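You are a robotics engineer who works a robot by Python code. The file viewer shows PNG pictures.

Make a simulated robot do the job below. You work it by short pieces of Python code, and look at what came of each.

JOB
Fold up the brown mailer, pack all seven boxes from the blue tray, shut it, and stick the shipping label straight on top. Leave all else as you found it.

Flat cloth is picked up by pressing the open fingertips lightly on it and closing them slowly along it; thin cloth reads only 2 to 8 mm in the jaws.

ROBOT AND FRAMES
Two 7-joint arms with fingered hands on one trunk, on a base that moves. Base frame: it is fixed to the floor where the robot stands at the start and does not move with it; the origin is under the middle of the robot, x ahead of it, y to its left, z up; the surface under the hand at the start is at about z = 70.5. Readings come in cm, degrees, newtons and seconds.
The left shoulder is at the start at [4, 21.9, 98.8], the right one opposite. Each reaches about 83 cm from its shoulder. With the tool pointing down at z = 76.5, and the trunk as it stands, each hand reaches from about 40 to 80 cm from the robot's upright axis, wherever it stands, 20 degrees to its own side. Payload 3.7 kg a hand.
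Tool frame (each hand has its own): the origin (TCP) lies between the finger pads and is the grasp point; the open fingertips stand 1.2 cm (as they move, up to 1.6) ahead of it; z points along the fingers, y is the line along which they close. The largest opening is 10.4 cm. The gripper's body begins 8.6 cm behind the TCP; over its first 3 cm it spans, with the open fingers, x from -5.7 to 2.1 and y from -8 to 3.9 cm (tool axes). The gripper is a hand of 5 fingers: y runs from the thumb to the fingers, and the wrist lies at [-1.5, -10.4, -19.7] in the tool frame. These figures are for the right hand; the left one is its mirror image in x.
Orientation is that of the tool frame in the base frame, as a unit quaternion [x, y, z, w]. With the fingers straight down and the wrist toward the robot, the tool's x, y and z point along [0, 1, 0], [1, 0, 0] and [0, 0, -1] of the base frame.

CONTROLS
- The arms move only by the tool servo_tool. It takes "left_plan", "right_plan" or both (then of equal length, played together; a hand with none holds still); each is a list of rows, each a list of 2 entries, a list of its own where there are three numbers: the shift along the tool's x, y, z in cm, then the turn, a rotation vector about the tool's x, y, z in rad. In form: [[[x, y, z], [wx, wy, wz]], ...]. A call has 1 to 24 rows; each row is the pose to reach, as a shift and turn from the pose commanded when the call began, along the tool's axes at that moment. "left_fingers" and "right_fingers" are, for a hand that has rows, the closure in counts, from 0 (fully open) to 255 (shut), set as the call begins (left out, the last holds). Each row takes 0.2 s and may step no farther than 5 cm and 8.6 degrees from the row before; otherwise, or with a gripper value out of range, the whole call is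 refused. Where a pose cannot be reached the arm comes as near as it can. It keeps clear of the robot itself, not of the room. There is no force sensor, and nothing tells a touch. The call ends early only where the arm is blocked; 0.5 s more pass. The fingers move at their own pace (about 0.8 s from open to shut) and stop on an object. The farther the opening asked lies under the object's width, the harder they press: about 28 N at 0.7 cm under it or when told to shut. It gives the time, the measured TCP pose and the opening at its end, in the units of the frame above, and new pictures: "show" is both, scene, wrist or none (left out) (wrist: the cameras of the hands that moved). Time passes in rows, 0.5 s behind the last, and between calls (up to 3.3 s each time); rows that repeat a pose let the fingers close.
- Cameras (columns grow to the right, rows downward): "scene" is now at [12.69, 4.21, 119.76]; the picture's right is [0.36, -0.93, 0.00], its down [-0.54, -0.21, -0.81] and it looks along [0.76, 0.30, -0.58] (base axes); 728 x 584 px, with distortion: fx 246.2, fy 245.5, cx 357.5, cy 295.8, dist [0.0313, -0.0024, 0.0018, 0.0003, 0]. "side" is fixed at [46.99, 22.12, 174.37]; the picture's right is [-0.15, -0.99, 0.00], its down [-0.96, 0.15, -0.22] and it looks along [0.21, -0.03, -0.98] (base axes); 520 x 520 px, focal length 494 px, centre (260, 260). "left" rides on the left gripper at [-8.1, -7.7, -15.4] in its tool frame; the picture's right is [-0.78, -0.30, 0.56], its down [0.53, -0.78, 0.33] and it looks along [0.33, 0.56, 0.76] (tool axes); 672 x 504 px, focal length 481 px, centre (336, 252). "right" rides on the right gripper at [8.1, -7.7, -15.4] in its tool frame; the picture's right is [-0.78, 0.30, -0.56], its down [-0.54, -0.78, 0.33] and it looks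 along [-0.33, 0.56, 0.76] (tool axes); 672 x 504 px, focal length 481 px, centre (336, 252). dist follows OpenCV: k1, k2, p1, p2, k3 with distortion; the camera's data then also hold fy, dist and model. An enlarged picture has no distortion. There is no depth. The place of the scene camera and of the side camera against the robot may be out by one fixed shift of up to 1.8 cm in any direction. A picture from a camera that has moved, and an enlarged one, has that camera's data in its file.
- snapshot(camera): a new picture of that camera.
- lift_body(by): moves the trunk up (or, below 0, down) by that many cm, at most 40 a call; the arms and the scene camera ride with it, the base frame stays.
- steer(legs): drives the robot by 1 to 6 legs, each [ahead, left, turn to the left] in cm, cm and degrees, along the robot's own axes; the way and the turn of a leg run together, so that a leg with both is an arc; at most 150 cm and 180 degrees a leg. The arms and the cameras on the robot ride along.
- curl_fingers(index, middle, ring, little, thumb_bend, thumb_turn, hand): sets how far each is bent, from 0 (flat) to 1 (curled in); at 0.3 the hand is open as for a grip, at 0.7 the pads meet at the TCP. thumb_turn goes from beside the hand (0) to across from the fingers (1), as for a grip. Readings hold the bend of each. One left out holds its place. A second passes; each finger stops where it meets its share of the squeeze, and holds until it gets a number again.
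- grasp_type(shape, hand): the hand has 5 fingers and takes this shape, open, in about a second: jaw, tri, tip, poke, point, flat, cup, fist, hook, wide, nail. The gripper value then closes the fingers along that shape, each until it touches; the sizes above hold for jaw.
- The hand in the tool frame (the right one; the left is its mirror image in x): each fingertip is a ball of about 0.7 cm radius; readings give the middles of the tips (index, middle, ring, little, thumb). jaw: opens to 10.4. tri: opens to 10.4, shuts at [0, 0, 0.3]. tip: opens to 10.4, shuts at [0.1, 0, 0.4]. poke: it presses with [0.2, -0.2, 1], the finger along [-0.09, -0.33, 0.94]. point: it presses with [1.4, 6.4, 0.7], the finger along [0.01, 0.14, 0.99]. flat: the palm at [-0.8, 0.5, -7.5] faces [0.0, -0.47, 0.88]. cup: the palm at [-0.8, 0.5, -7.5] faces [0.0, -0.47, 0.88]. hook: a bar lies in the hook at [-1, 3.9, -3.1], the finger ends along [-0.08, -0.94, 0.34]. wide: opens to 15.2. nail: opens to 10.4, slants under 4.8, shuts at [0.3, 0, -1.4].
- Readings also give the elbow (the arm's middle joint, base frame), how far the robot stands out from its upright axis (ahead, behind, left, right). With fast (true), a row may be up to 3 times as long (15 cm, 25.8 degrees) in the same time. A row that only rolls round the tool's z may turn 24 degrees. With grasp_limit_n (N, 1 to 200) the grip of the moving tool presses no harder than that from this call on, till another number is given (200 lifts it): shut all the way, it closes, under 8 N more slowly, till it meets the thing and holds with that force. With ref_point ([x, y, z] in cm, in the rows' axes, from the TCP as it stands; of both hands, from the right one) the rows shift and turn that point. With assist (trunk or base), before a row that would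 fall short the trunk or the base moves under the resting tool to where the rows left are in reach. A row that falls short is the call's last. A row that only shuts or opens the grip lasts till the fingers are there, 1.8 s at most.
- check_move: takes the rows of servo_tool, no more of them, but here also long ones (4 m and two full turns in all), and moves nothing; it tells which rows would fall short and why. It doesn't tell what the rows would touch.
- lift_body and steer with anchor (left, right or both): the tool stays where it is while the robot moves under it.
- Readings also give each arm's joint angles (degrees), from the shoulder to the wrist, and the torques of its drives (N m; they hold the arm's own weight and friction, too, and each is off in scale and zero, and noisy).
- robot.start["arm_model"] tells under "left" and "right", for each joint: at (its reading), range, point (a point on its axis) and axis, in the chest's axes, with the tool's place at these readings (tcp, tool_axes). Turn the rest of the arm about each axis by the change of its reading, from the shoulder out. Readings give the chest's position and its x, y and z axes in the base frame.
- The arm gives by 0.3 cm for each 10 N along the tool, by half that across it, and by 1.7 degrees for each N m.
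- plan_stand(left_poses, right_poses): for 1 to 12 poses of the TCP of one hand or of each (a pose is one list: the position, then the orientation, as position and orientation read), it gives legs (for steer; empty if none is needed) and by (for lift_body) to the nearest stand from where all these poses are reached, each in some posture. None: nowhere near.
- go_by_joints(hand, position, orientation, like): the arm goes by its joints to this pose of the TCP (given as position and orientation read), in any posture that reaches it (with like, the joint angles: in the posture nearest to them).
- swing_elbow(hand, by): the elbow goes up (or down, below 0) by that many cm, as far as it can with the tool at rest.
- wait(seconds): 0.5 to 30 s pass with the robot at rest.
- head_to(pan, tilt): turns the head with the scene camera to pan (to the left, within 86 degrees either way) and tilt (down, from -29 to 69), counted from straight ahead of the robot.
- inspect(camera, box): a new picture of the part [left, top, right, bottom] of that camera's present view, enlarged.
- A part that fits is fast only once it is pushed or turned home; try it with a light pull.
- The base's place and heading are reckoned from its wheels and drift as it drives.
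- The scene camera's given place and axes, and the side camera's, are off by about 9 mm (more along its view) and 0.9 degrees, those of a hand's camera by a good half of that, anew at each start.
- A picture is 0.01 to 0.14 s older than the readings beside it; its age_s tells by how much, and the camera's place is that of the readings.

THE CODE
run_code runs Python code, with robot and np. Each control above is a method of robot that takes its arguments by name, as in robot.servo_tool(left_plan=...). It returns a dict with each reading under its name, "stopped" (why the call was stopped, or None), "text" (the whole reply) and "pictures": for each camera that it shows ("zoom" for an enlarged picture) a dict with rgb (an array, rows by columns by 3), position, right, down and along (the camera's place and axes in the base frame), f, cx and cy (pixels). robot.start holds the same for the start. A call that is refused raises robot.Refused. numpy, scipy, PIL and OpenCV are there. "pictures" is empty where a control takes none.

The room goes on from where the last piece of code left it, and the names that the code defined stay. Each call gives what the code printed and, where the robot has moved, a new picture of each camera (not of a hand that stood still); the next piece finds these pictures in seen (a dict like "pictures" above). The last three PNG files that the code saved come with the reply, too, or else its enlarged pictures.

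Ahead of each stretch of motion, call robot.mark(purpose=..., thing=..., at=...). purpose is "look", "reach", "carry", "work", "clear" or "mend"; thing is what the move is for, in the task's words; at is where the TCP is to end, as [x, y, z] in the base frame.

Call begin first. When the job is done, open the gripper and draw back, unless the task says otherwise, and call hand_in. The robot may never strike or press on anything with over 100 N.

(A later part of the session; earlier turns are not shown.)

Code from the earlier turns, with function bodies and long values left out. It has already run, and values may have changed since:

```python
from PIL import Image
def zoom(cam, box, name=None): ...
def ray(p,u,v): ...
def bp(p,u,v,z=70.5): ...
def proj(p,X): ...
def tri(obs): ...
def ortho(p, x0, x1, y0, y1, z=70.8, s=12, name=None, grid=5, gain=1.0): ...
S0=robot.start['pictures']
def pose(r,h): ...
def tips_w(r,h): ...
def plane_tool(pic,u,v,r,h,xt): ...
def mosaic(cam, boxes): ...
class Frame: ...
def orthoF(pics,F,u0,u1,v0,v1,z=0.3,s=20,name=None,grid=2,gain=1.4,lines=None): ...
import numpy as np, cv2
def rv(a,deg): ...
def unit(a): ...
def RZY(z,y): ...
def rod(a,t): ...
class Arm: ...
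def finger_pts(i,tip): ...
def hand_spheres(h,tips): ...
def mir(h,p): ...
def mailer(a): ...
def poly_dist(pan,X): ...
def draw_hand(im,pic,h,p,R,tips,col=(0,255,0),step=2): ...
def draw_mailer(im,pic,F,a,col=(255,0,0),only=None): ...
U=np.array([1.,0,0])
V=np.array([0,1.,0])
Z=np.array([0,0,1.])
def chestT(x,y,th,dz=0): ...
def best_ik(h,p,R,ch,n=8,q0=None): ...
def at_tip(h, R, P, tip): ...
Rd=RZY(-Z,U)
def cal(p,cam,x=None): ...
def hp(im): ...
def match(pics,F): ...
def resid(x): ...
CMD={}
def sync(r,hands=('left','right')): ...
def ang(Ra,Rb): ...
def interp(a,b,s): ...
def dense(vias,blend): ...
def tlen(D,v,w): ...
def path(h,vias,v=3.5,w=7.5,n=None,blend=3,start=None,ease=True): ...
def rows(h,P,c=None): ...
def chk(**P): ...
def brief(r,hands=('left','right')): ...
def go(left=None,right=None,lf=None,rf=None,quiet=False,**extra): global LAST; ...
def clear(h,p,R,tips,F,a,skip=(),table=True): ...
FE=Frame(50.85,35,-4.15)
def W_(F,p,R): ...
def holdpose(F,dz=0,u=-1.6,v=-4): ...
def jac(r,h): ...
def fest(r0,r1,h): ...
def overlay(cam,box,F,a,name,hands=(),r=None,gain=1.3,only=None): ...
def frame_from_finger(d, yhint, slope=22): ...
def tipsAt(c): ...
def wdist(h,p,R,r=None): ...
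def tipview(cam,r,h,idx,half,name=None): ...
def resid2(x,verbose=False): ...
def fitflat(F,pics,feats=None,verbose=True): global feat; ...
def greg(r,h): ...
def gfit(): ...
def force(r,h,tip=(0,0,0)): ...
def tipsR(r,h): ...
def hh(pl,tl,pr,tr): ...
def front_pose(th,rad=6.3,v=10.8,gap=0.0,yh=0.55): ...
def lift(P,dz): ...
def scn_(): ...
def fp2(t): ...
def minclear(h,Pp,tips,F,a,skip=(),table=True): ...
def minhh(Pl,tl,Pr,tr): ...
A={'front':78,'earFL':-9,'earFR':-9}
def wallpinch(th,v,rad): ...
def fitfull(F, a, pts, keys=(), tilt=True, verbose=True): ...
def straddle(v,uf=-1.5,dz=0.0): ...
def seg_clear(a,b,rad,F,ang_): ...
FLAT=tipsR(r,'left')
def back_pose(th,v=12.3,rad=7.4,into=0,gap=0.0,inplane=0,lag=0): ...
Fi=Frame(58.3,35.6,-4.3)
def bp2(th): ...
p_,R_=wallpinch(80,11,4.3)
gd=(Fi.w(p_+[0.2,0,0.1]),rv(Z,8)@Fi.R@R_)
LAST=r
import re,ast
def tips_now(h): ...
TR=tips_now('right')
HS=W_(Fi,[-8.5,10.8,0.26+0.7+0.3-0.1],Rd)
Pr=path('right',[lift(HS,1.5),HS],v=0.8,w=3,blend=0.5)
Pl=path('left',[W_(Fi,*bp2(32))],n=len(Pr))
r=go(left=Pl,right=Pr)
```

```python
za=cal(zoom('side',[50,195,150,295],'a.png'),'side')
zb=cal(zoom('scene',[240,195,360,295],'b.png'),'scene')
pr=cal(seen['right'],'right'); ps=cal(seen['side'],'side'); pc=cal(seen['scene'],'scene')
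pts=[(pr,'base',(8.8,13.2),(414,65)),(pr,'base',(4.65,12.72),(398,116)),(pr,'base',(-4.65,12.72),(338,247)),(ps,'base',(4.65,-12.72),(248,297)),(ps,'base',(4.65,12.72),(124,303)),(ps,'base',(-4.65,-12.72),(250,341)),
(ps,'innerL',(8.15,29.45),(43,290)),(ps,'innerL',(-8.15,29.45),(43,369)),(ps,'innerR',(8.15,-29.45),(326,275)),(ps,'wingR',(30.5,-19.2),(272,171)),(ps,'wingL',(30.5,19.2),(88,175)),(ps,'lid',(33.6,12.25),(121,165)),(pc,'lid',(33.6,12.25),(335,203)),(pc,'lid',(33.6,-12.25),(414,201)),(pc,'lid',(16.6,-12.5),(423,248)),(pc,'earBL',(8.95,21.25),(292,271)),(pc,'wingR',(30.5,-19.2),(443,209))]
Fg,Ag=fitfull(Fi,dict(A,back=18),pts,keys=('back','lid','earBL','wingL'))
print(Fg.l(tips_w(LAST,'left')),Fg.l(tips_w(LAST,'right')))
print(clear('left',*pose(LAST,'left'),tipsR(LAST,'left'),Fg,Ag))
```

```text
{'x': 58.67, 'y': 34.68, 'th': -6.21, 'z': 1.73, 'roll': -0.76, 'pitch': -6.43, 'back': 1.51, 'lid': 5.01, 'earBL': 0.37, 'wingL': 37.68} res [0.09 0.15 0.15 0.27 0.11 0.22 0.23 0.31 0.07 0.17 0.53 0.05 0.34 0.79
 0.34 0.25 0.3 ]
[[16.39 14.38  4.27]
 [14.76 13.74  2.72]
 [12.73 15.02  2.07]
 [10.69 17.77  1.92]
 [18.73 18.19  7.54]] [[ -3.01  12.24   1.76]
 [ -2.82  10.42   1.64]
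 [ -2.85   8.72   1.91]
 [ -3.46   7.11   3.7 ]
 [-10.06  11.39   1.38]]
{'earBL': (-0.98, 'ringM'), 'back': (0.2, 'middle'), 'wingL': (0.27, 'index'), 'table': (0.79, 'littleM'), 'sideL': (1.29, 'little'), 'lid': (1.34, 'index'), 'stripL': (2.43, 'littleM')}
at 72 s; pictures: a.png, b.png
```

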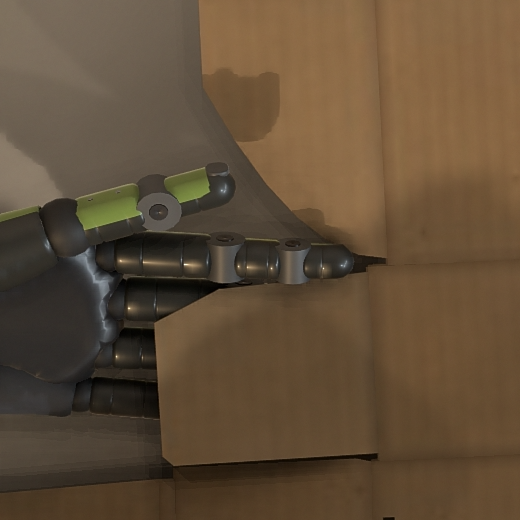

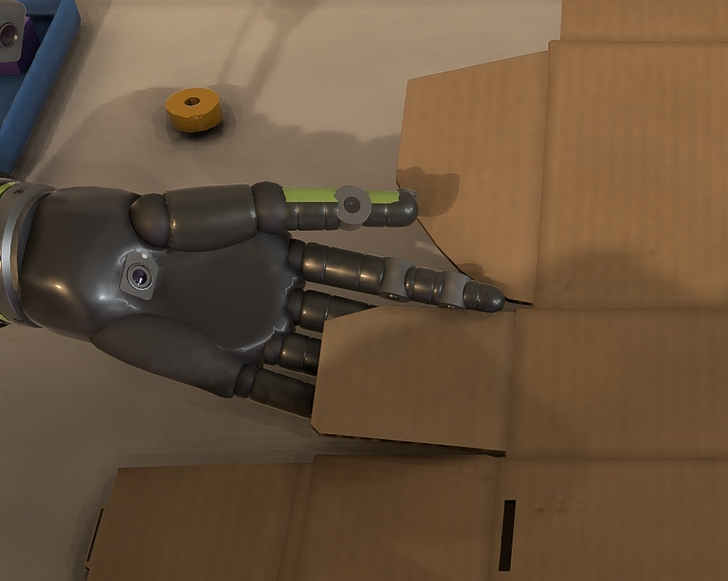

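```python
zr_=cal(zoom('right',[240,30,560,270],'a.png'),'right')
zl_=cal(zoom('left',[140,0,660,390],'b.png'),'left')
zc_=cal(zoom('scene',[395,170,535,310],'c.png'),'scene')
```

```text
at 72 s; pictures: a.png, b.png, c.png
```

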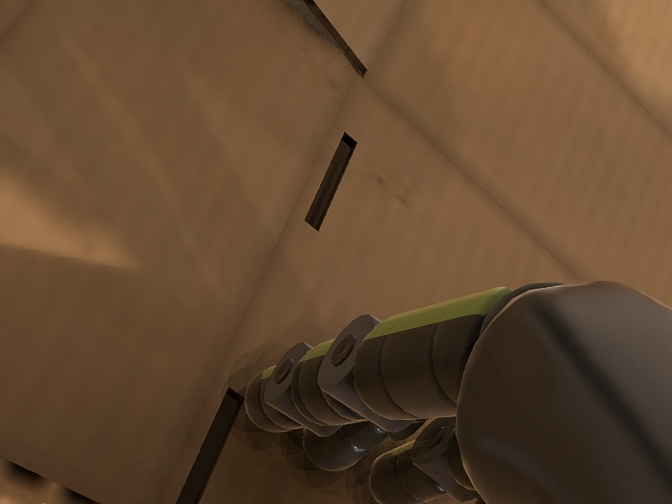

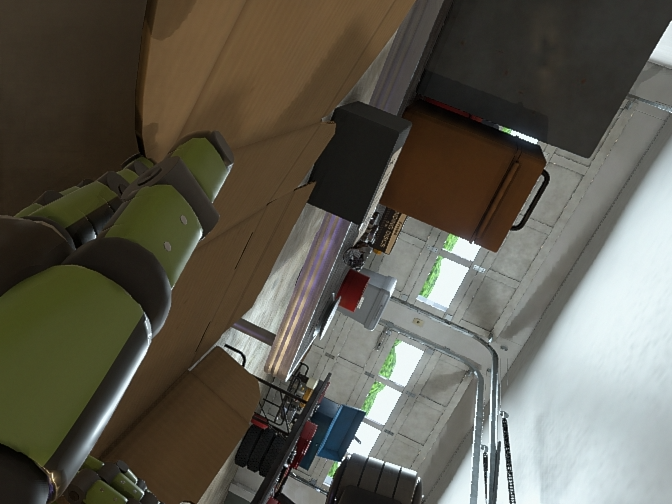

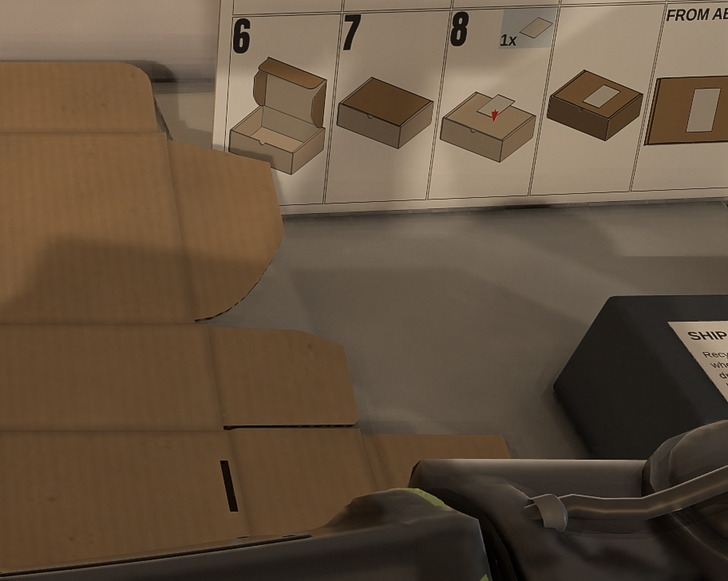

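```python
z_=cal(zoom('left',[130,310,390,504]),'left'); Image.fromarray(np.clip(255*(z_['rgb']/255.)**0.6,0,255).astype(np.uint8)).save('a.png')
z_=cal(zoom('right',[280,220,560,430]),'right'); Image.fromarray(np.clip(255*(z_['rgb']/255.)**0.6,0,255).astype(np.uint8)).save('b.png')
pl=cal(seen['left'],'left')
pts=[(zr_,'base',(8.8,13.2),(365,74)),(zr_,'base',(6.4,12.72),(350,137)),(zr_,'base',(2.9,12.72),(312,225)),(zr_,'base',(-2.9,12.72),(235,392)),(pr,'base',(-6.4,12.72),(326,279)),(ps,'base',(4.65,-12.72),(248,297)),(ps,'base',(4.65,12.72),(124,303)),(ps,'base',(-4.65,-12.72),(250,341)),
(zc_,'base',(6.4,-12.72),(225,461)),(zc_,'base',(8.8,-13.2),(226,427)),(zc_,'lid',(16.6,-12.5),(198,321)),(zc_,'lid',(33.6,-12.25),(166,133)),(zc_,'wingR',(30.5,-19.2),(269,164)),(zl_,'lid',(16.6,-12.5),(322,122)),(zl_,'base',(8.8,-13.2),(266,207)),(zl_,'sideR',(8.75,-21.25),(311,181)),
(ps,'wingR',(30.5,-19.2),(272,171)),(ps,'wingL',(30.5,19.2),(88,175)),(za,'lid',(16.6,12.5),(384,261)),(za,'base',(8.8,13.2),(375,457)),(zb,'lid',(16.6,12.5),(530,303)),(zb,'base',(8.8,13.2),(503,455)),(za,'earBL',(14.8,21.25),(155,323)),(zb,'earBL',(14.8,21.25),(325,320)),(zb,'wingL',(30.5,19.2),(408,80)),(pr,'earFL',(-14.8,21.25),(93,197)),(ps,'earFL',(-14.8,21.25),(76,385)),(ps,'earFR',(-14.8,-21.25),(293,374))]
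Fg,Ag=fitfull(Fi,dict(A,back=8),pts,keys=('back','earBL','front'))
print(Fg.l(tips_w(LAST,'left')),Fg.l(tips_w(LAST,'right')))
print(clear('left',*pose(LAST,'left'),tipsR(LAST,'left'),Fg,Ag)); print(clear('right',*pose(LAST,'right'),tipsR(LAST,'right'),Fg,Ag))
M=mailer(Ag); p_,R_=pose(LAST,'right'); top=M['front']['R']@np.array([-16.4,11,0.13])+M['front']['t']; print('top in tool',(Fg.w(top)-p_)@R_)
```

```text
{'x': 58.7, 'y': 34.66, 'th': -5.81, 'z': 1.27, 'roll': 0.56, 'pitch': -6.48, 'back': 6.25, 'earBL': 6.61, 'front': 78.49} res [0.17 0.08 0.09 0.09 0.14 0.27 0.15 0.18 0.22 0.08 0.08 0.05 0.07 0.19
 0.47 1.15 0.25 1.28 0.15 0.1  0.18 0.37 0.09 0.37 0.33 0.14 0.37 0.2 ]
[[16.46 14.28  4.27]
 [14.82 13.65  2.72]
 [12.8  14.94  2.07]
 [10.78 17.7   1.92]
 [18.83 18.07  7.54]] [[ -2.96  12.28   1.76]
 [ -2.78  10.45   1.64]
 [ -2.82   8.75   1.91]
 [ -3.44   7.14   3.7 ]
 [-10.02  11.47   1.38]]
{'earBL': (-0.58, 'middleP'), 'wingL': (-0.17, 'index'), 'back': (0.44, 'index'), 'table': (0.79, 'littleM'), 'lid': (1.23, 'index'), 'sideL': (1.37, 'little')}
{'front': (-0.59, 'thumbMC'), 'base': (-0.38, 'middle'), 'earFL': (0.17, 'thumbMC'), 'sideL': (0.38, 'index'), 'table': (0.94, 'middle')}
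top in tool [-0.45 -1.61 -6.33]
at 72 s; pictures: a.png, b.png
```

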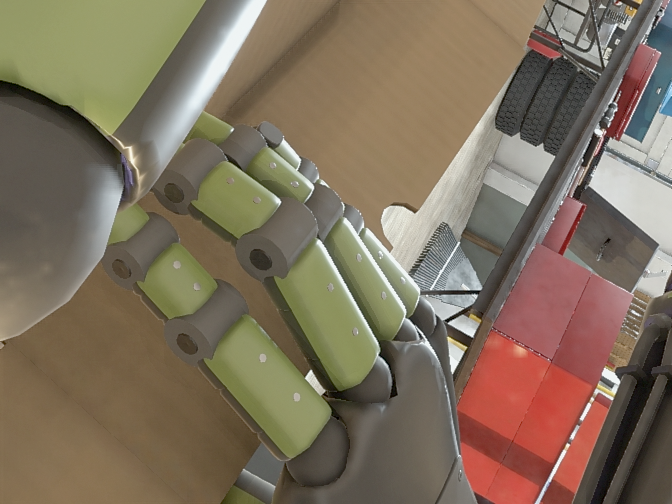

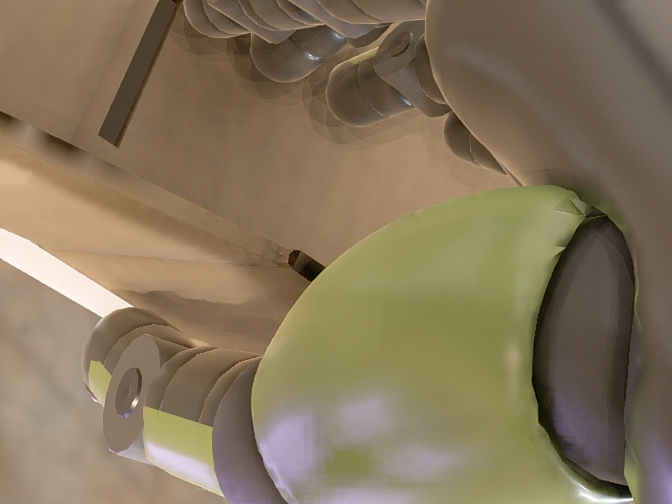

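```python
Fi=Frame(58.7,34.66,-5.8)
def rot_about(P,o,ax,deg):
    R=rv(ax,deg); return (o+R@(P[0]-o),R@P[1])
eo=FE.w([0,12,0]); ev=FE.R@V
Rk=rot_about(CMD['right'],eo,ev,-9.5)
def Atilt(deg,**k):
    R=rv(V,deg); o=np.array([-7.6,0,0]); return dict(A,R=R,t=o-R@o,**k)
Lout=W_(Fi,*back_pose(0,v=17.2,rad=7.0,into=-10,gap=-3.5,lag=-22))
Lin=W_(Fi,*back_pose(0,v=10.8,rad=6.4,into=-9,gap=-3.9,lag=-16))
print(Fi.l(Lout[0]+mir('left',FLAT)@Lout[1].T),clear('left',*Lout,FLAT,Fi,Atilt(-11)),wdist('left',*Lout))
print(Fi.l(Lin[0]+mir('left',FLAT)@Lin[1].T),clear('left',*Lin,FLAT,Fi,Atilt(-16)),Fi.l(Lin[0]+Lin[1]@[1.5,-10.4,-19.7]))
Pl=path('left',[Lout],n=4); Pr=[CMD['right']]*3+path('right',[Rk],n=5)
c=chk(left=Pl+[Lin],right=Pr[3:])
robot.mark(purpose='mend',thing='brown mailer back wall',at=Lout[0].tolist())
r=go(left=Pl,right=Pr)
overlay('scene',[220,170,460,360],Fi,Atilt(-16),'a.png',['left']);
overlay('left',[0,0,672,504],Fi,Atilt(-16),'b.png',['left'],only=['back','lid','wingL','earBL']);
```

```text
[[17.46 18.12  4.1 ]
 [15.65 17.2   2.78]
 [13.62 18.14  2.29]
 [11.24 20.32  2.46]
 [20.48 22.74  6.88]] {'earBL': (0.27, 'middleM'), 'table': (1.31, 'littleM'), 'wingL': (1.81, 'index'), 'sideL': (2.09, 'little'), 'innerL': (2.14, 'palm'), 'stripL': (2.41, 'little')} 58.5799695096176
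[[16.99 11.73  4.29]
 [15.05 10.8   3.18]
 [12.98 11.74  2.89]
 [10.64 13.94  3.27]
 [20.31 16.37  6.66]] {'wingL': (-0.36, 'thumb'), 'earBL': (-0.27, 'palm'), 'back': (1.37, 'little'), 'sideL': (1.7, 'palm'), 'innerL': (1.73, 'palm'), 'stripL': (1.76, 'palm'), 'table': (1.76, 'wrist'), 'lid': (1.79, 'index'), 'base': (2.2, 'little')} [13.39 37.91  7.56]
every row is in reach
left fingertips at the last pose, as now bent (base frame): [[76.9, 44.8, 74.3], [74.8, 44.0, 73.2], [72.7, 45.1, 73.1], [70.6, 47.7, 73.4], [79.7, 48.7, 76.8]]
right fingertips at the last pose, as now bent (base frame): [[56.7, 47.3, 72.3], [56.6, 45.5, 72.2], [56.3, 43.7, 72.5], [55.3, 42.2, 74.2], [49.6, 47.1, 71.0]]
TEXT: ["left joints allow a turn about the tool's z of: [110.0, -20.0]", "right joints allow a turn about the tool's z of: [60.0, -80.0]"]
left p [74.22 55.5  82.08] err [ 0.06 -0.   -0.03] rot [0.1 0.2 0. ] w 0.02 
   q [41.7, 34.3, -1.3, 43.0, 116.6, -99.9, 68.0] tau [20.78, 7.55, 3.56, 5.88, 1.06, -0.06, -0.07] 
   tips [[-1.05, 9.45, -2.19], [0.99, 10.6, -1.96], [3.27, 9.75, -2.39], [5.5, 7.44, -3.59], [-3.99, 5.51, -4.65]] [0.0, 0.0, 0.0, 0.0, 0.7, 0.0]
right p [50.5  46.89 71.27] err [ 0.04 -0.13 -0.2 ] rot [ 0.2 -0.2 -0.1] w 5.64 
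   q [74.5, -4.9, -97.7, 111.4, -152.9, 98.4, -81.5] tau [11.02, -4.55, 6.51, -0.67, -0.87, 0.13, 0.07] 
   tips [[0.72, 6.26, 0.06], [-0.81, 6.64, 0.32], [-2.81, 6.33, -0.1], [-4.4, 5.73, -1.91], [0.06, -0.82, 0.21]] [0.27, 0.26, 0.27, 0.3, 0.69, 1.0]
t 74.2 stopped None chest [12.25, 44.95, 98.3]
at 74 s; pictures: scene, right, left, side, a.png, b.png
```

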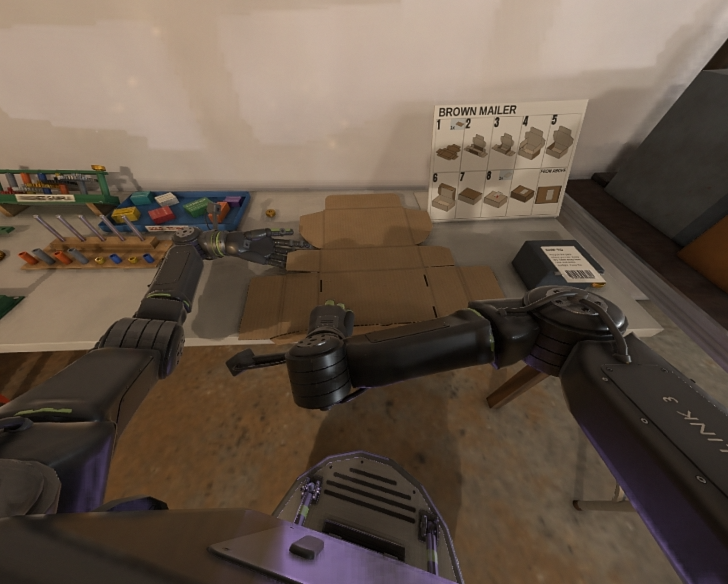

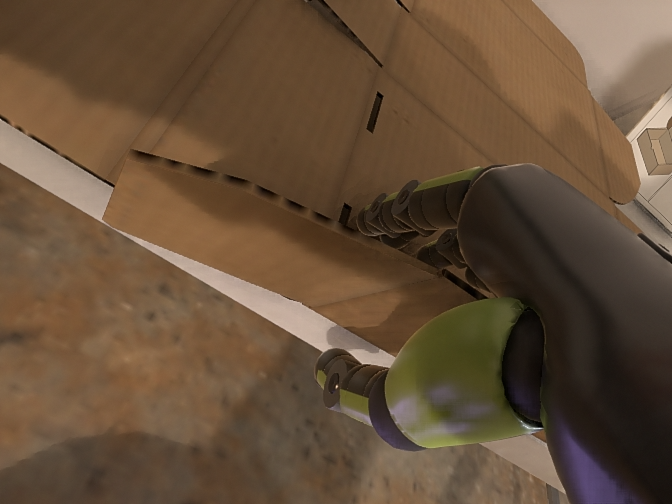

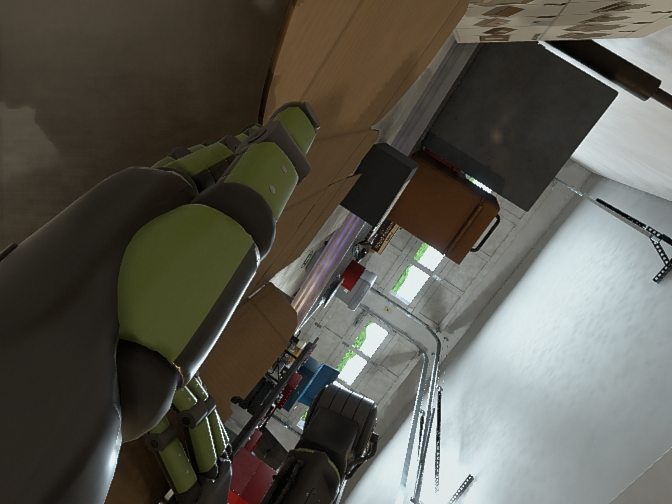

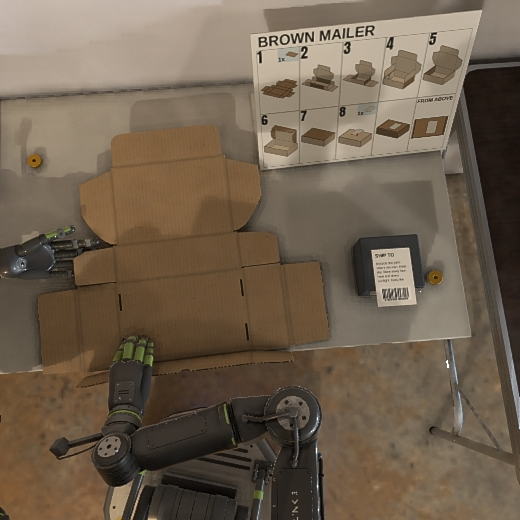

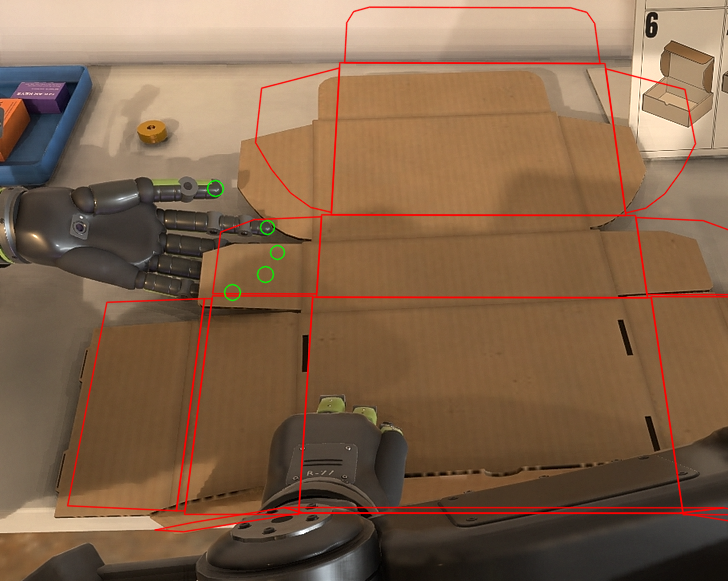

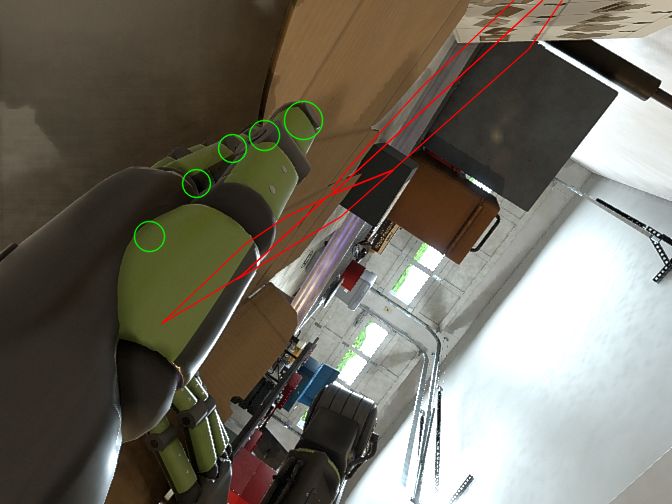

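```python
pr=cal(seen['right'],'right'); ps=cal(seen['side'],'side'); pc=cal(seen['scene'],'scene'); pl=cal(seen['left'],'left')
zc_=cal(zoom('scene',[220,170,460,360]),'scene')
pts=[(pr,'base',(8.8,13.2),(381,66)),(pr,'base',(4.65,12.72),(375,112)),(ps,'base',(4.65,-12.72),(242,286)),(ps,'base',(4.65,12.72),(120,301)),(ps,'base',(-4.65,-12.72),(247,332)),
(zc_,'base',(4.65,12.72),(305,353)),(zc_,'base',(4.65,-12.72),(626,337)),(zc_,'base',(-4.65,-12.72),(651,434)),(zc_,'lid',(16.6,12.5),(309,239)),(zc_,'lid',(33.6,12.25),(314,120)),(zc_,'wingL',(30.5,19.2),(241,140)),(zc_,'innerL',(-8.15,29.45),(55,517)),
(ps,'wingR',(30.5,-19.2),(256,167)),(ps,'wingL',(30.5,19.2),(80,183)),(ps,'innerR',(8.15,-29.45),(320,261)),(ps,'innerL',(8.15,29.45),(39,294)),(pr,'earFL',(-14.8,21.25),(133,151)),(pr,'front',(-16.4,13.05),(440,271)),(ps,'earFL',(-14.8,21.25),(79,387)),(ps,'earFR',(-14.8,-21.25),(291,363)),(zc_,'front',(-15.6,0),(503,474)),(zc_,'earBL',(14.8,21.25),(202,252)),(ps,'earBL',(14.8,21.25),(74,259))]
Fg,Ag=fitfull(Frame(60,35.5,-1),dict(A,back=0),pts,keys=('back','earBL','front','earFL'))
print(Fg.l(tips_w(LAST,'left')),Fg.l(tips_w(LAST,'right')))
print(clear('left',*pose(LAST,'left'),tipsR(LAST,'left'),Fg,Ag)); print(clear('right',*pose(LAST,'right'),tipsR(LAST,'right'),Fg,Ag))
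im=np.clip(zc_['rgb']*1.3,0,255).astype(np.uint8); draw_mailer(im,zc_,Fg,Ag); Image.fromarray(im).save('a.png')
```

```text
{'x': 59.9, 'y': 35.3, 'th': -1.94, 'z': 1.22, 'roll': 0.55, 'pitch': -6.58, 'back': -1.29, 'earBL': 4.82, 'front': 75.63, 'earFL': -5.46} res [0.08 0.04 0.27 0.24 0.13 0.38 0.15 0.11 0.22 0.2  0.32 0.49 0.27 0.62
 0.58 0.32 0.03 0.33 0.66 0.41 0.1  0.45 0.07]
[[17.58 16.32  3.79]
 [15.91 15.54  2.33]
 [13.71 16.56  1.86]
 [11.4  19.08  2.04]
 [20.01 20.53  6.37]] [[ -3.58  11.72   1.77]
 [ -3.23  10.17   1.57]
 [ -3.69   8.19   1.93]
 [ -4.66   6.63   3.61]
 [-10.56  11.36   0.42]]
{'earBL': (-0.44, 'middleM'), 'wingL': (0.43, 'index'), 'table': (0.78, 'littleM'), 'back': (1.81, 'middle'), 'sideL': (1.93, 'little')}
{'base': (-0.33, 'middle'), 'front': (0.31, 'thumbMC'), 'earFL': (0.75, 'thumbMC'), 'table': (0.87, 'middle'), 'sideL': (0.95, 'index')}
at 74 s; pictures: a.png
```

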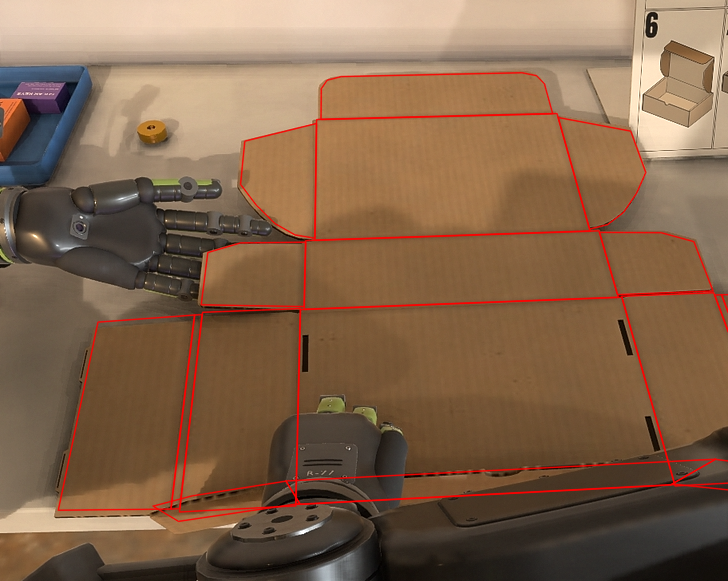

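```python
p_,R_=wallpinch(71,11,4.3); g=(Fg.w(p_+[0,0,0.3]),rv(Z,3)@Fg.R@R_)
robot.mark(purpose='mend',thing='brown mailer front wall',at=g[0].tolist())
r=go(right=path('right',[g],n=3),quiet=True)
r=go(right=[g],rf=255,grasp_limit_n=25)
Fi=Frame(59.2,35.3,-4.0)
gl3=(Fi.w([-8.5,11,12.8]),rv(Z,7)@Fi.R@rv(U,5.5)@rv(V,7.5)@wallpinch(77,11,4.3)[1])
Ai=dict(A,t=np.array([0,0,5.8]),R=rv(U,6.5)@rv(V,6.3))
Lin=W_(Fi,*back_pose(0,v=10.3,rad=7.2,into=-12,gap=-3.0,lag=0))
Lmid=W_(Fi,*back_pose(0,v=16,rad=7.2,into=-12,gap=-3.0,lag=0))
print(clear('left',*Lin,FLAT,Fi,Ai),wdist('left',*Lin),wdist('left',*Lmid))
Pr=path('right',[gl3],v=1.6,w=4)
Pl=[CMD['left']]*3+path('left',[Lmid],n=len(Pr)-3)+path('left',[Lin],n=5,start=Lmid)
c=chk(left=Pl,right=Pr+[gl3]*5)
r=go(left=Pl,right=Pr)
overlay('side',[0,110,350,430],Fi,Ai,'a.png',['left','right']);
```

```text
TEXT: ["right joints allow a turn about the tool's z of: [70.0, -80.0]"]
TEXT: ["right joints allow a turn about the tool's z of: [70.0, -80.0]"]
right p [50.17 46.66 74.81] err [-0.06  0.03 -0.19] rot [ 0.1 -0.1 -0.1] w 4.48 
   q [76.8, -2.7, -98.8, 119.2, -160.9, 99.9, -82.4] tau [10.22, -3.01, 6.85, -0.65, -0.96, 0.11, 0.02] 
   tips [[0.63, 4.64, 0.46], [-1.08, 5.12, 0.43], [-2.81, 5.12, -0.04], [-4.3, 5.38, -1.72], [-0.02, -0.74, 0.32]] [0.4, 0.36, 0.37, 0.34, 0.72, 1.0]
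t 76.0 stopped None chest [12.35, 44.96, 98.26]
{'wingL': (-0.77, 'thumb'), 'earBL': (-0.09, 'palm'), 'lid': (1.27, 'index'), 'back': (1.55, 'little'), 'table': (1.58, 'middle')} 57.686434562350215 59.02042541886232
every row is in reach
left fingertips at the last pose, as now bent (base frame): [[77.9, 45.4, 73.2], [75.6, 44.4, 72.9], [73.5, 45.6, 72.9], [71.5, 48.1, 73.9], [81.1, 49.4, 74.8]]
right fingertips at the last pose, as now bent (base frame): [[55.7, 47.7, 83.3], [56.4, 46.0, 83.2], [56.4, 44.3, 83.4], [56.6, 42.6, 85.0], [50.6, 46.8, 82.8]]
TEXT: ["left joints allow a turn about the tool's z of: [140.0, -20.0]", "right joints allow a turn about the tool's z of: [90.0, -60.0]"]
left p [77.23 49.14 81.95] err [ 0.06 -0.02 -0.08] rot [ 0.3 -0.1  0.1] w 0.02 
   q [43.2, 30.0, -4.8, 47.1, 113.6, -90.9, 92.6] tau [21.17, 6.96, 3.69, 6.24, 1.05, 0.12, 0.01] 
   tips [[-1.11, 9.27, -1.94], [1.09, 10.64, -1.89], [3.29, 9.79, -2.41], [5.65, 7.6, -3.61], [-3.99, 5.51, -4.65]] [0.02, 0.0, 0.0, 0.0, 0.7, 0.0]
right p [51.35 46.79 83.2 ] err [-0.14 -0.08 -0.1 ] rot [ 0.4 -0.2  0.1] w 0.0 
   q [86.3, 0.5, -80.8, 114.1, -132.6, 93.2, -92.3] tau [11.68, -2.56, 7.14, -1.32, -0.82, -0.14, 0.04] 
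   tips [[0.55, 0.39, 0.38], [-1.13, 0.48, 0.18], [-2.72, 0.46, -0.03], [-4.32, 4.21, -1.19], [-0.21, -0.11, 0.12]] [0.7, 0.71, 0.71, 0.45, 0.71, 1.0]
t 79.3 stopped None chest [12.3, 45.0, 98.37]
at 79 s; pictures: scene, right, left, side, a.png
```

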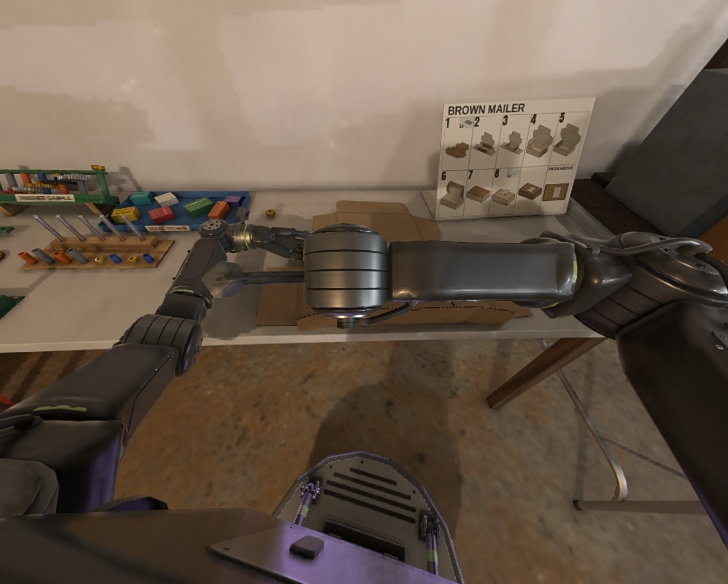

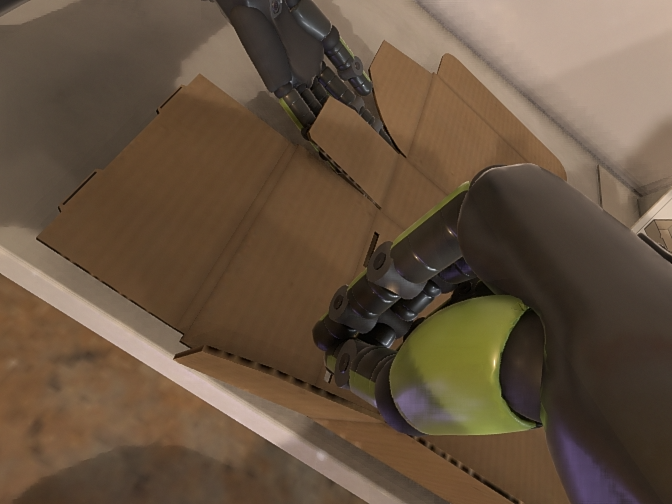

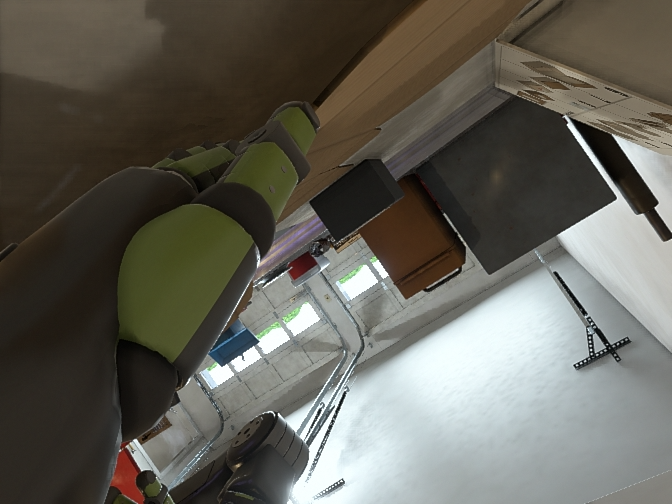

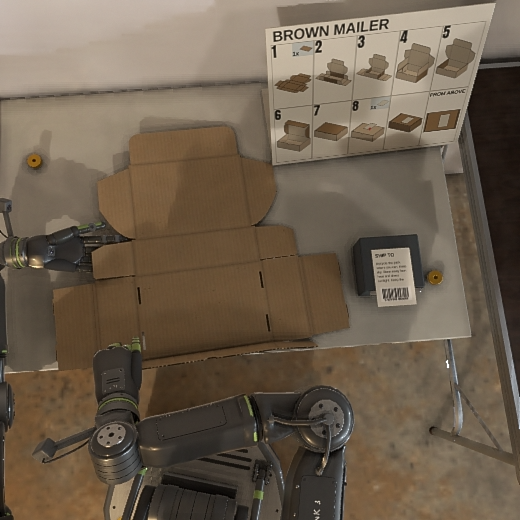

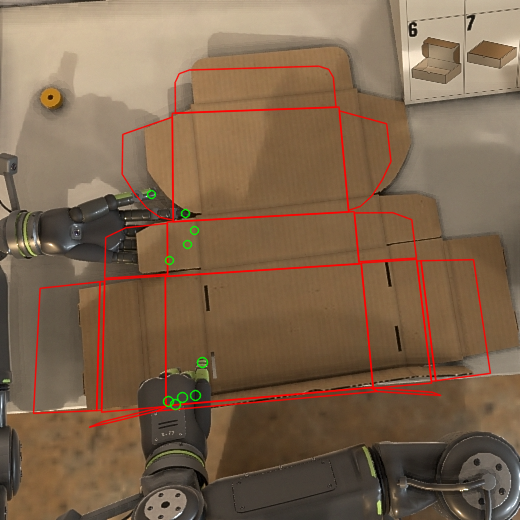

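```python
ps=cal(seen['side'],'side'); p0=cal(S0['side'],'side')
for a,b in (((250,172),(273,165)),((440,152),(455,141))): print(bp(p0,*a),bp(ps,*b))
zs1=cal(zoom('side',[40,200,200,380],'a.png'),'side'); zs2=cal(zoom('side',[200,110,370,360],'b.png'),'side')
zoom('side',[235,80,335,220],'c.png');
```

```text
[90.1  16.47 70.5 ] [90.95 11.06 70.5 ]
[ 88.06 -27.1   70.5 ] [ 90.17 -31.15  70.5 ]
at 79 s; pictures: a.png, b.png, c.png
```

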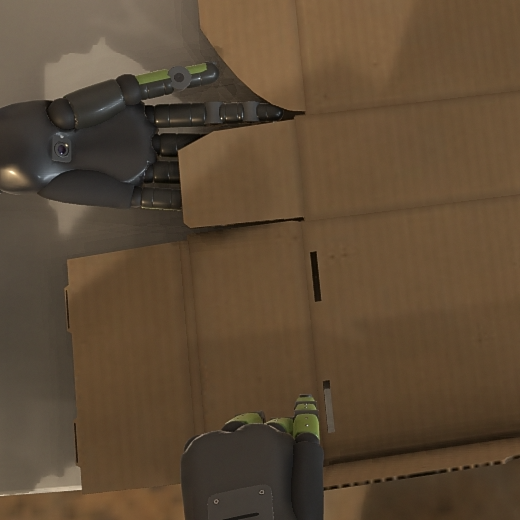

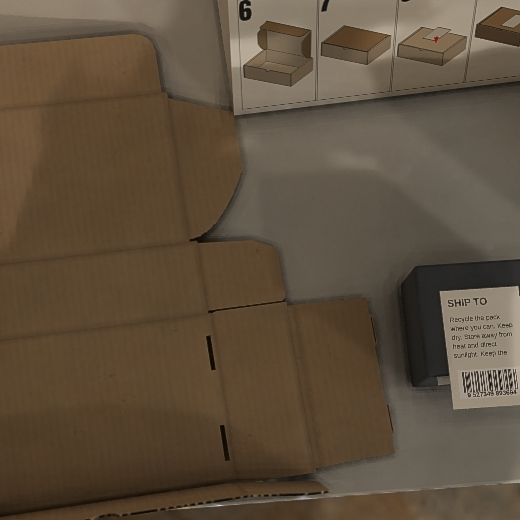

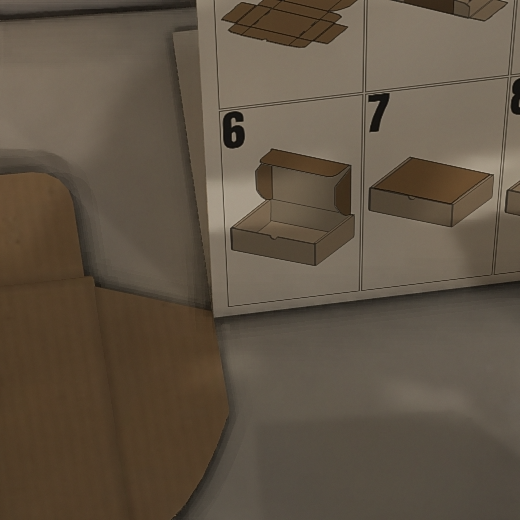

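```python
pr=cal(seen['right'],'right')
pts=[(zs1,'base',(4.65,12.72),(316,276)),(zs1,'base',(-4.65,12.72),(329,406)),(zs1,'base',(8.8,13.2),(301,219)),(zs1,'lid',(16.6,12.5),(302,113)),(zs1,'innerL',(8.15,29.45),(68,260)),(zs1,'innerL',(-8.15,29.45),(82,493)),
(zs2,'base',(4.65,-12.72),(211,353)),(zs2,'base',(-4.65,-12.72),(225,442)),(zs2,'innerR',(8.15,-29.45),(368,297)),(zs2,'innerR',(-8.15,-29.45),(392,455)),(zs2,'lid',(33.6,-12.25),(166,93)),(zs2,'earFR',(-14.8,-21.25),(328,491)),
(pr,'innerL',(8.15,29.45),(199,73)),(pr,'innerL',(-8.15,29.45),(37,238)),(pr,'base',(8.8,13.2),(380,207)),(pr,'lid',(16.6,12.5),(404,155)),(pr,'wingL',(30.5,19.2),(384,41)),(pr,'earFL',(-14.8,21.25),(197,349)),(pr,'front',(-16.4,13.05),(417,438)),(pr,'earBL',(14.8,21.25),(330,96)),(zs1,'earBL',(14.8,21.25),(179,151))]
Fg,Ag=fitfull(Frame(61.5,30.7,-1),dict(A,back=0),pts,keys=('back','earBL','front','earFL'))
M=mailer(Ag); Pw=M['front']['R']@np.array([-8.65-4.3,10.8,0.13])+M['front']['t']; up=M['front']['R']@(-U); print(Pw,up,Fg.l(tips_w(LAST,'left')))
Rg=Fg.R@RZY(-up,U); Rg=rv(Z,3)@Rg
g=(Fg.w(Pw),Rg); ga=(Fg.w(Pw+up*6),Rg)
Pr=path('right',[ga,g],v=1.6,blend=1.5); print(minclear('right',Pr,tipsAt(130),Fg,Ag)); c=chk(right=Pr)
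robot.mark(purpose='mend',thing='brown mailer front wall',at=g[0].tolist())
r=go(right=Pr,rf=130)
r=go(right=[g],rf=255,grasp_limit_n=25)
```

```text
{'x': 60.56, 'y': 30.68, 'th': -0.47, 'z': 2.79, 'roll': 4.81, 'pitch': -0.29, 'back': -1.08, 'earBL': 6.01, 'front': 76.61, 'earFL': -8.93} res [0.08 0.07 0.1  0.14 0.03 0.15 0.13 0.07 0.45 0.16 0.15 0.31 0.18 0.14
 0.04 0.15 0.04 0.1  1.18 0.02 0.03]
[-9.67 10.4   7.94] [-0.24 -0.08  0.97] [[17.41 14.69  2.79]
 [15.16 13.99  1.71]
 [13.02 15.03  2.09]
 [10.8  17.42  3.17]
 [20.54 18.91  4.27]]
{'earFL': (1.2, 'thumb', 0), 'front': (2.36, 'thumb', 2)}
every row is in reach
right fingertips at the last pose, as now bent (base frame): [[51.3, 41.8, 78.1], [51.5, 40.1, 78.2], [51.4, 38.5, 78.2], [54.9, 36.9, 80.1], [50.8, 41.0, 78.2]]
TEXT: ["right joints allow a turn about the tool's z of: [290.0, -70.0]"]
right p [50.8  41.2  78.43] err [-0.18  0.04 -0.01] rot [-0.1  0.1  0.1] w 5.06 
   q [81.3, 11.6, -90.1, 125.8, -148.8, 90.4, -87.9] tau [11.2, -2.41, 7.05, -1.23, -0.99, -0.04, 0.11] 
   tips [[0.6, 3.22, 0.44], [-1.13, 3.23, 0.46], [-2.81, 3.31, 0.02], [-4.25, 3.46, -1.24], [0.0, -3.31, 0.31]] [0.5, 0.51, 0.5, 0.51, 0.5, 1.0]
t 82.3 stopped None chest [12.31, 44.86, 98.21]
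TEXT: ["right joints allow a turn about the tool's z of: [290.0, -70.0]"]
right p [50.9  41.21 78.32] err [-0.08  0.05 -0.12] rot [-0.1  0.1  0.1] w 0.12 
   q [81.3, 11.5, -90.2, 125.7, -148.8, 90.4, -87.9] tau [10.83, -2.39, 6.41, -1.17, -1.07, -0.09, 0.13] 
   tips [[0.65, 0.54, 0.37], [-1.17, 0.51, 0.28], [-2.79, 0.34, 0.03], [-4.22, 0.41, -1.23], [0.1, -0.91, 0.21]] [0.7, 0.71, 0.71, 0.71, 0.69, 1.0]
t 84.7 stopped None chest [12.31, 44.86, 98.21]
at 85 s; pictures: scene, right, side
```

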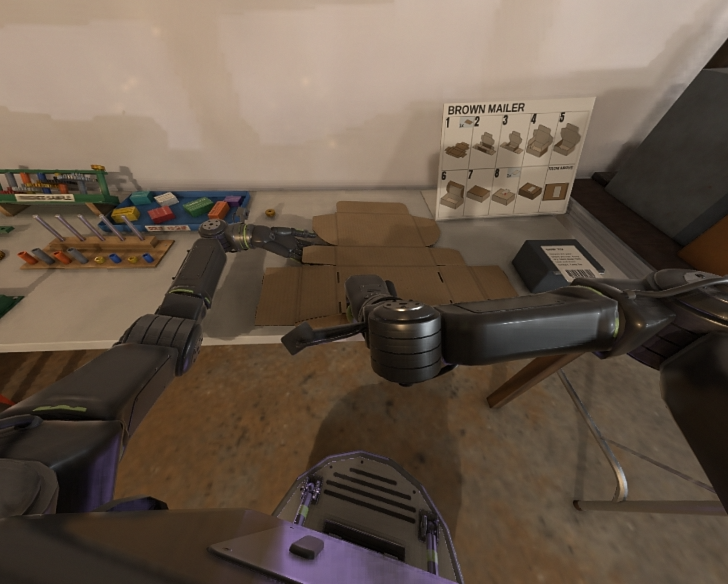

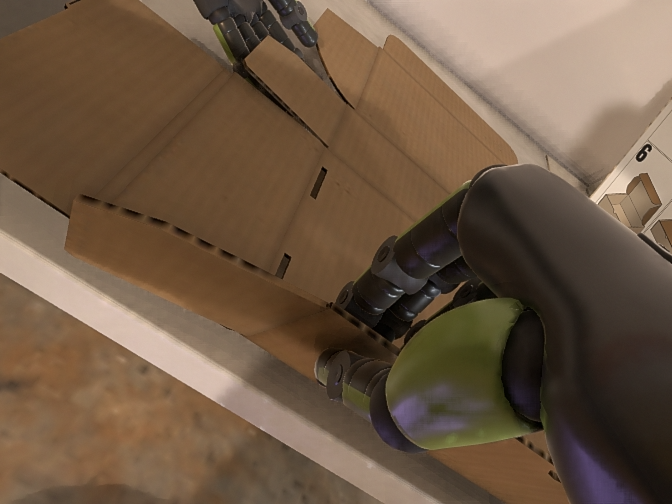

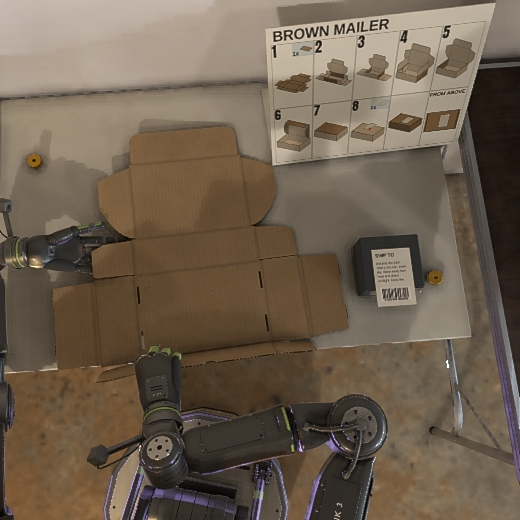

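```python
Fi=Frame(59.2,35.4,-4.0)
c=CMD['right']
Rn=rv(Z,1.5)@Fg.R@rv(U,1.5)@rv(V,6.8)@Fg.R.T@c[1]
v1=(c[0]+[0.3,1.5,4.2],Rn); v2=(Fi.w([-8.5,10.8,12.9]),Rn)
Pr=path('right',[v1,v2],v=1.2,w=3,blend=1.5)
robot.mark(purpose='mend',thing='brown mailer',at=v2[0].tolist())
r=go(right=Pr)
overlay('side',[0,110,350,430],Fi,Ai,'a.png',['left','right']);
overlay('right',[0,0,672,504],Fi,Ai,'b.png',['left'],only=['base','back','earBL','wingL','lid']);
```

```text
TEXT: ["right joints allow a turn about the tool's z of: [100.0, -60.0]"]
right p [51.42 46.89 83.24] err [-0.05  0.12 -0.16] rot [ 0.3 -0.1 -0.2] w 0.0 
   q [85.5, 1.4, -80.9, 115.6, -134.6, 92.7, -91.6] tau [11.7, -1.65, 7.1, -1.29, -0.94, -0.3, 0.01] 
   tips [[0.44, 0.69, 0.43], [-1.08, 0.37, 0.31], [-2.68, 0.01, -0.11], [-4.19, 0.25, -1.2], [0.2, -0.61, 0.24]] [0.69, 0.71, 0.72, 0.72, 0.69, 1.0]
t 87.2 stopped None chest [12.38, 44.91, 98.36]
at 87 s; pictures: scene, right, side, a.png, b.png
```

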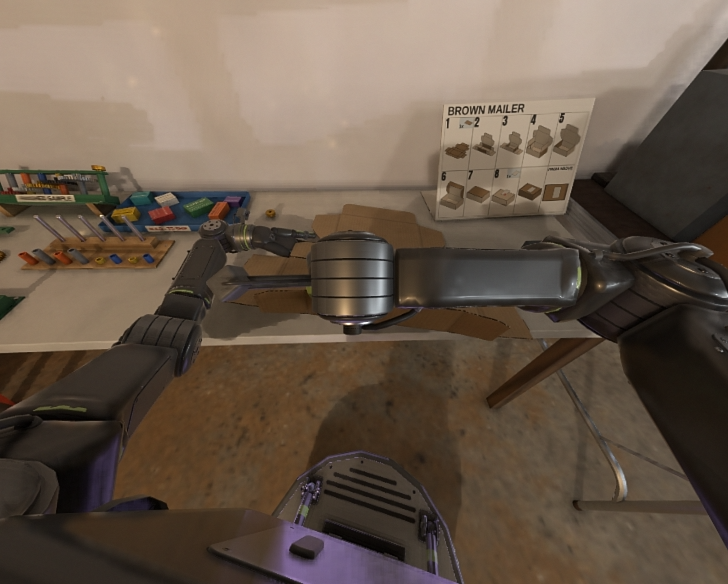

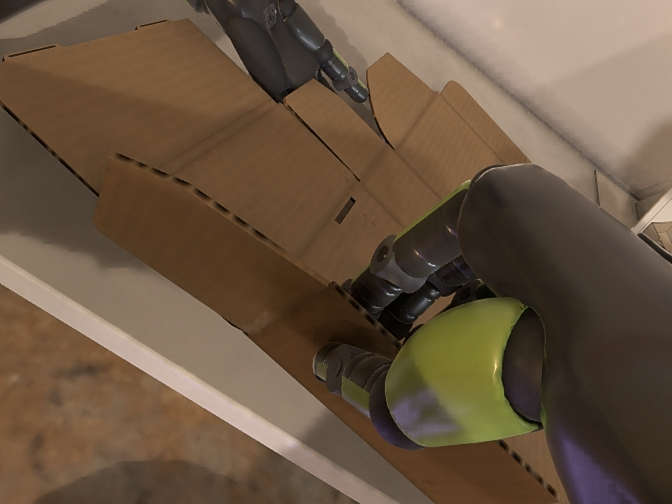

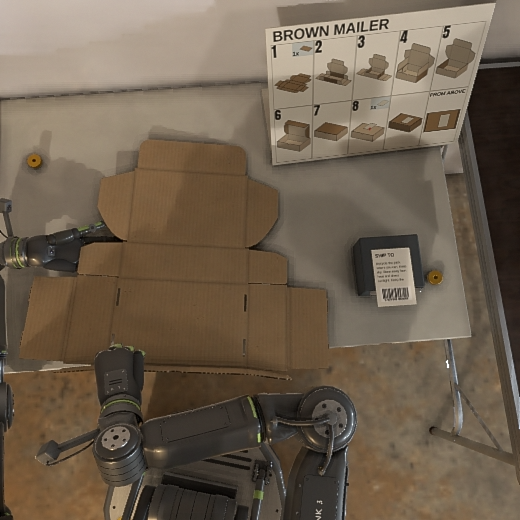

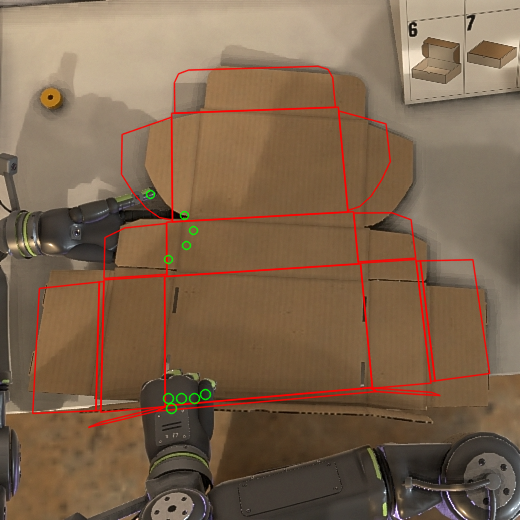

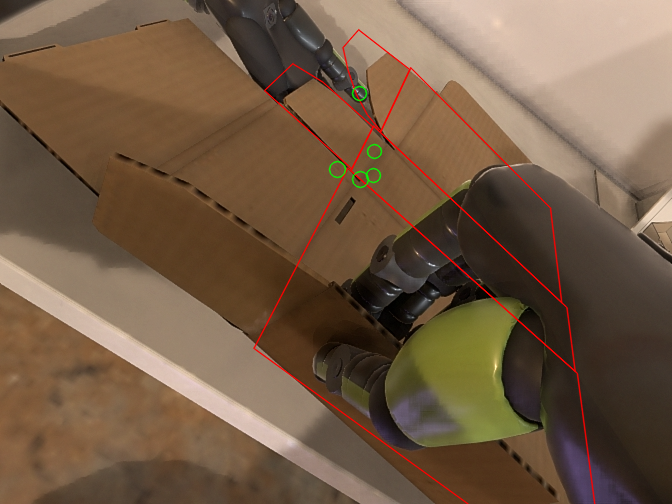

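```python
c=CMD['right']
r=go(right=path('right',[(c[0]+[0,0,0.4],rv(Z,7.5)@c[1])],w=1.8))
pr=cal(seen['right'],'right')
zs1=overlay('side',[0,110,350,430],Fi,Ai,'a.png',['left','right']);
overlay('right',[0,0,672,504],Fi,Ai,'b.png',['left'],only=['base','back','earBL','wingL','lid']);
```

```text
TEXT: ["right joints allow a turn about the tool's z of: [110.0, -50.0]"]
right p [51.46 46.83 83.77] err [-0.01  0.06 -0.03] rot [0.1 0.  0.1] w 0.0 
   q [85.7, 4.2, -80.0, 116.0, -132.0, 86.5, -99.4] tau [11.15, -1.54, 7.44, -1.01, -0.89, -0.6, 0.03] 
   tips [[0.47, 0.74, 0.51], [-0.96, 0.27, 0.2], [-2.7, -0.16, -0.22], [-4.19, 0.25, -1.2], [0.13, -0.64, 0.21]] [0.69, 0.71, 0.73, 0.72, 0.69, 1.0]
t 89.0 stopped None chest [12.37, 44.9, 98.37]
at 89 s; pictures: scene, right, side, a.png, b.png
```

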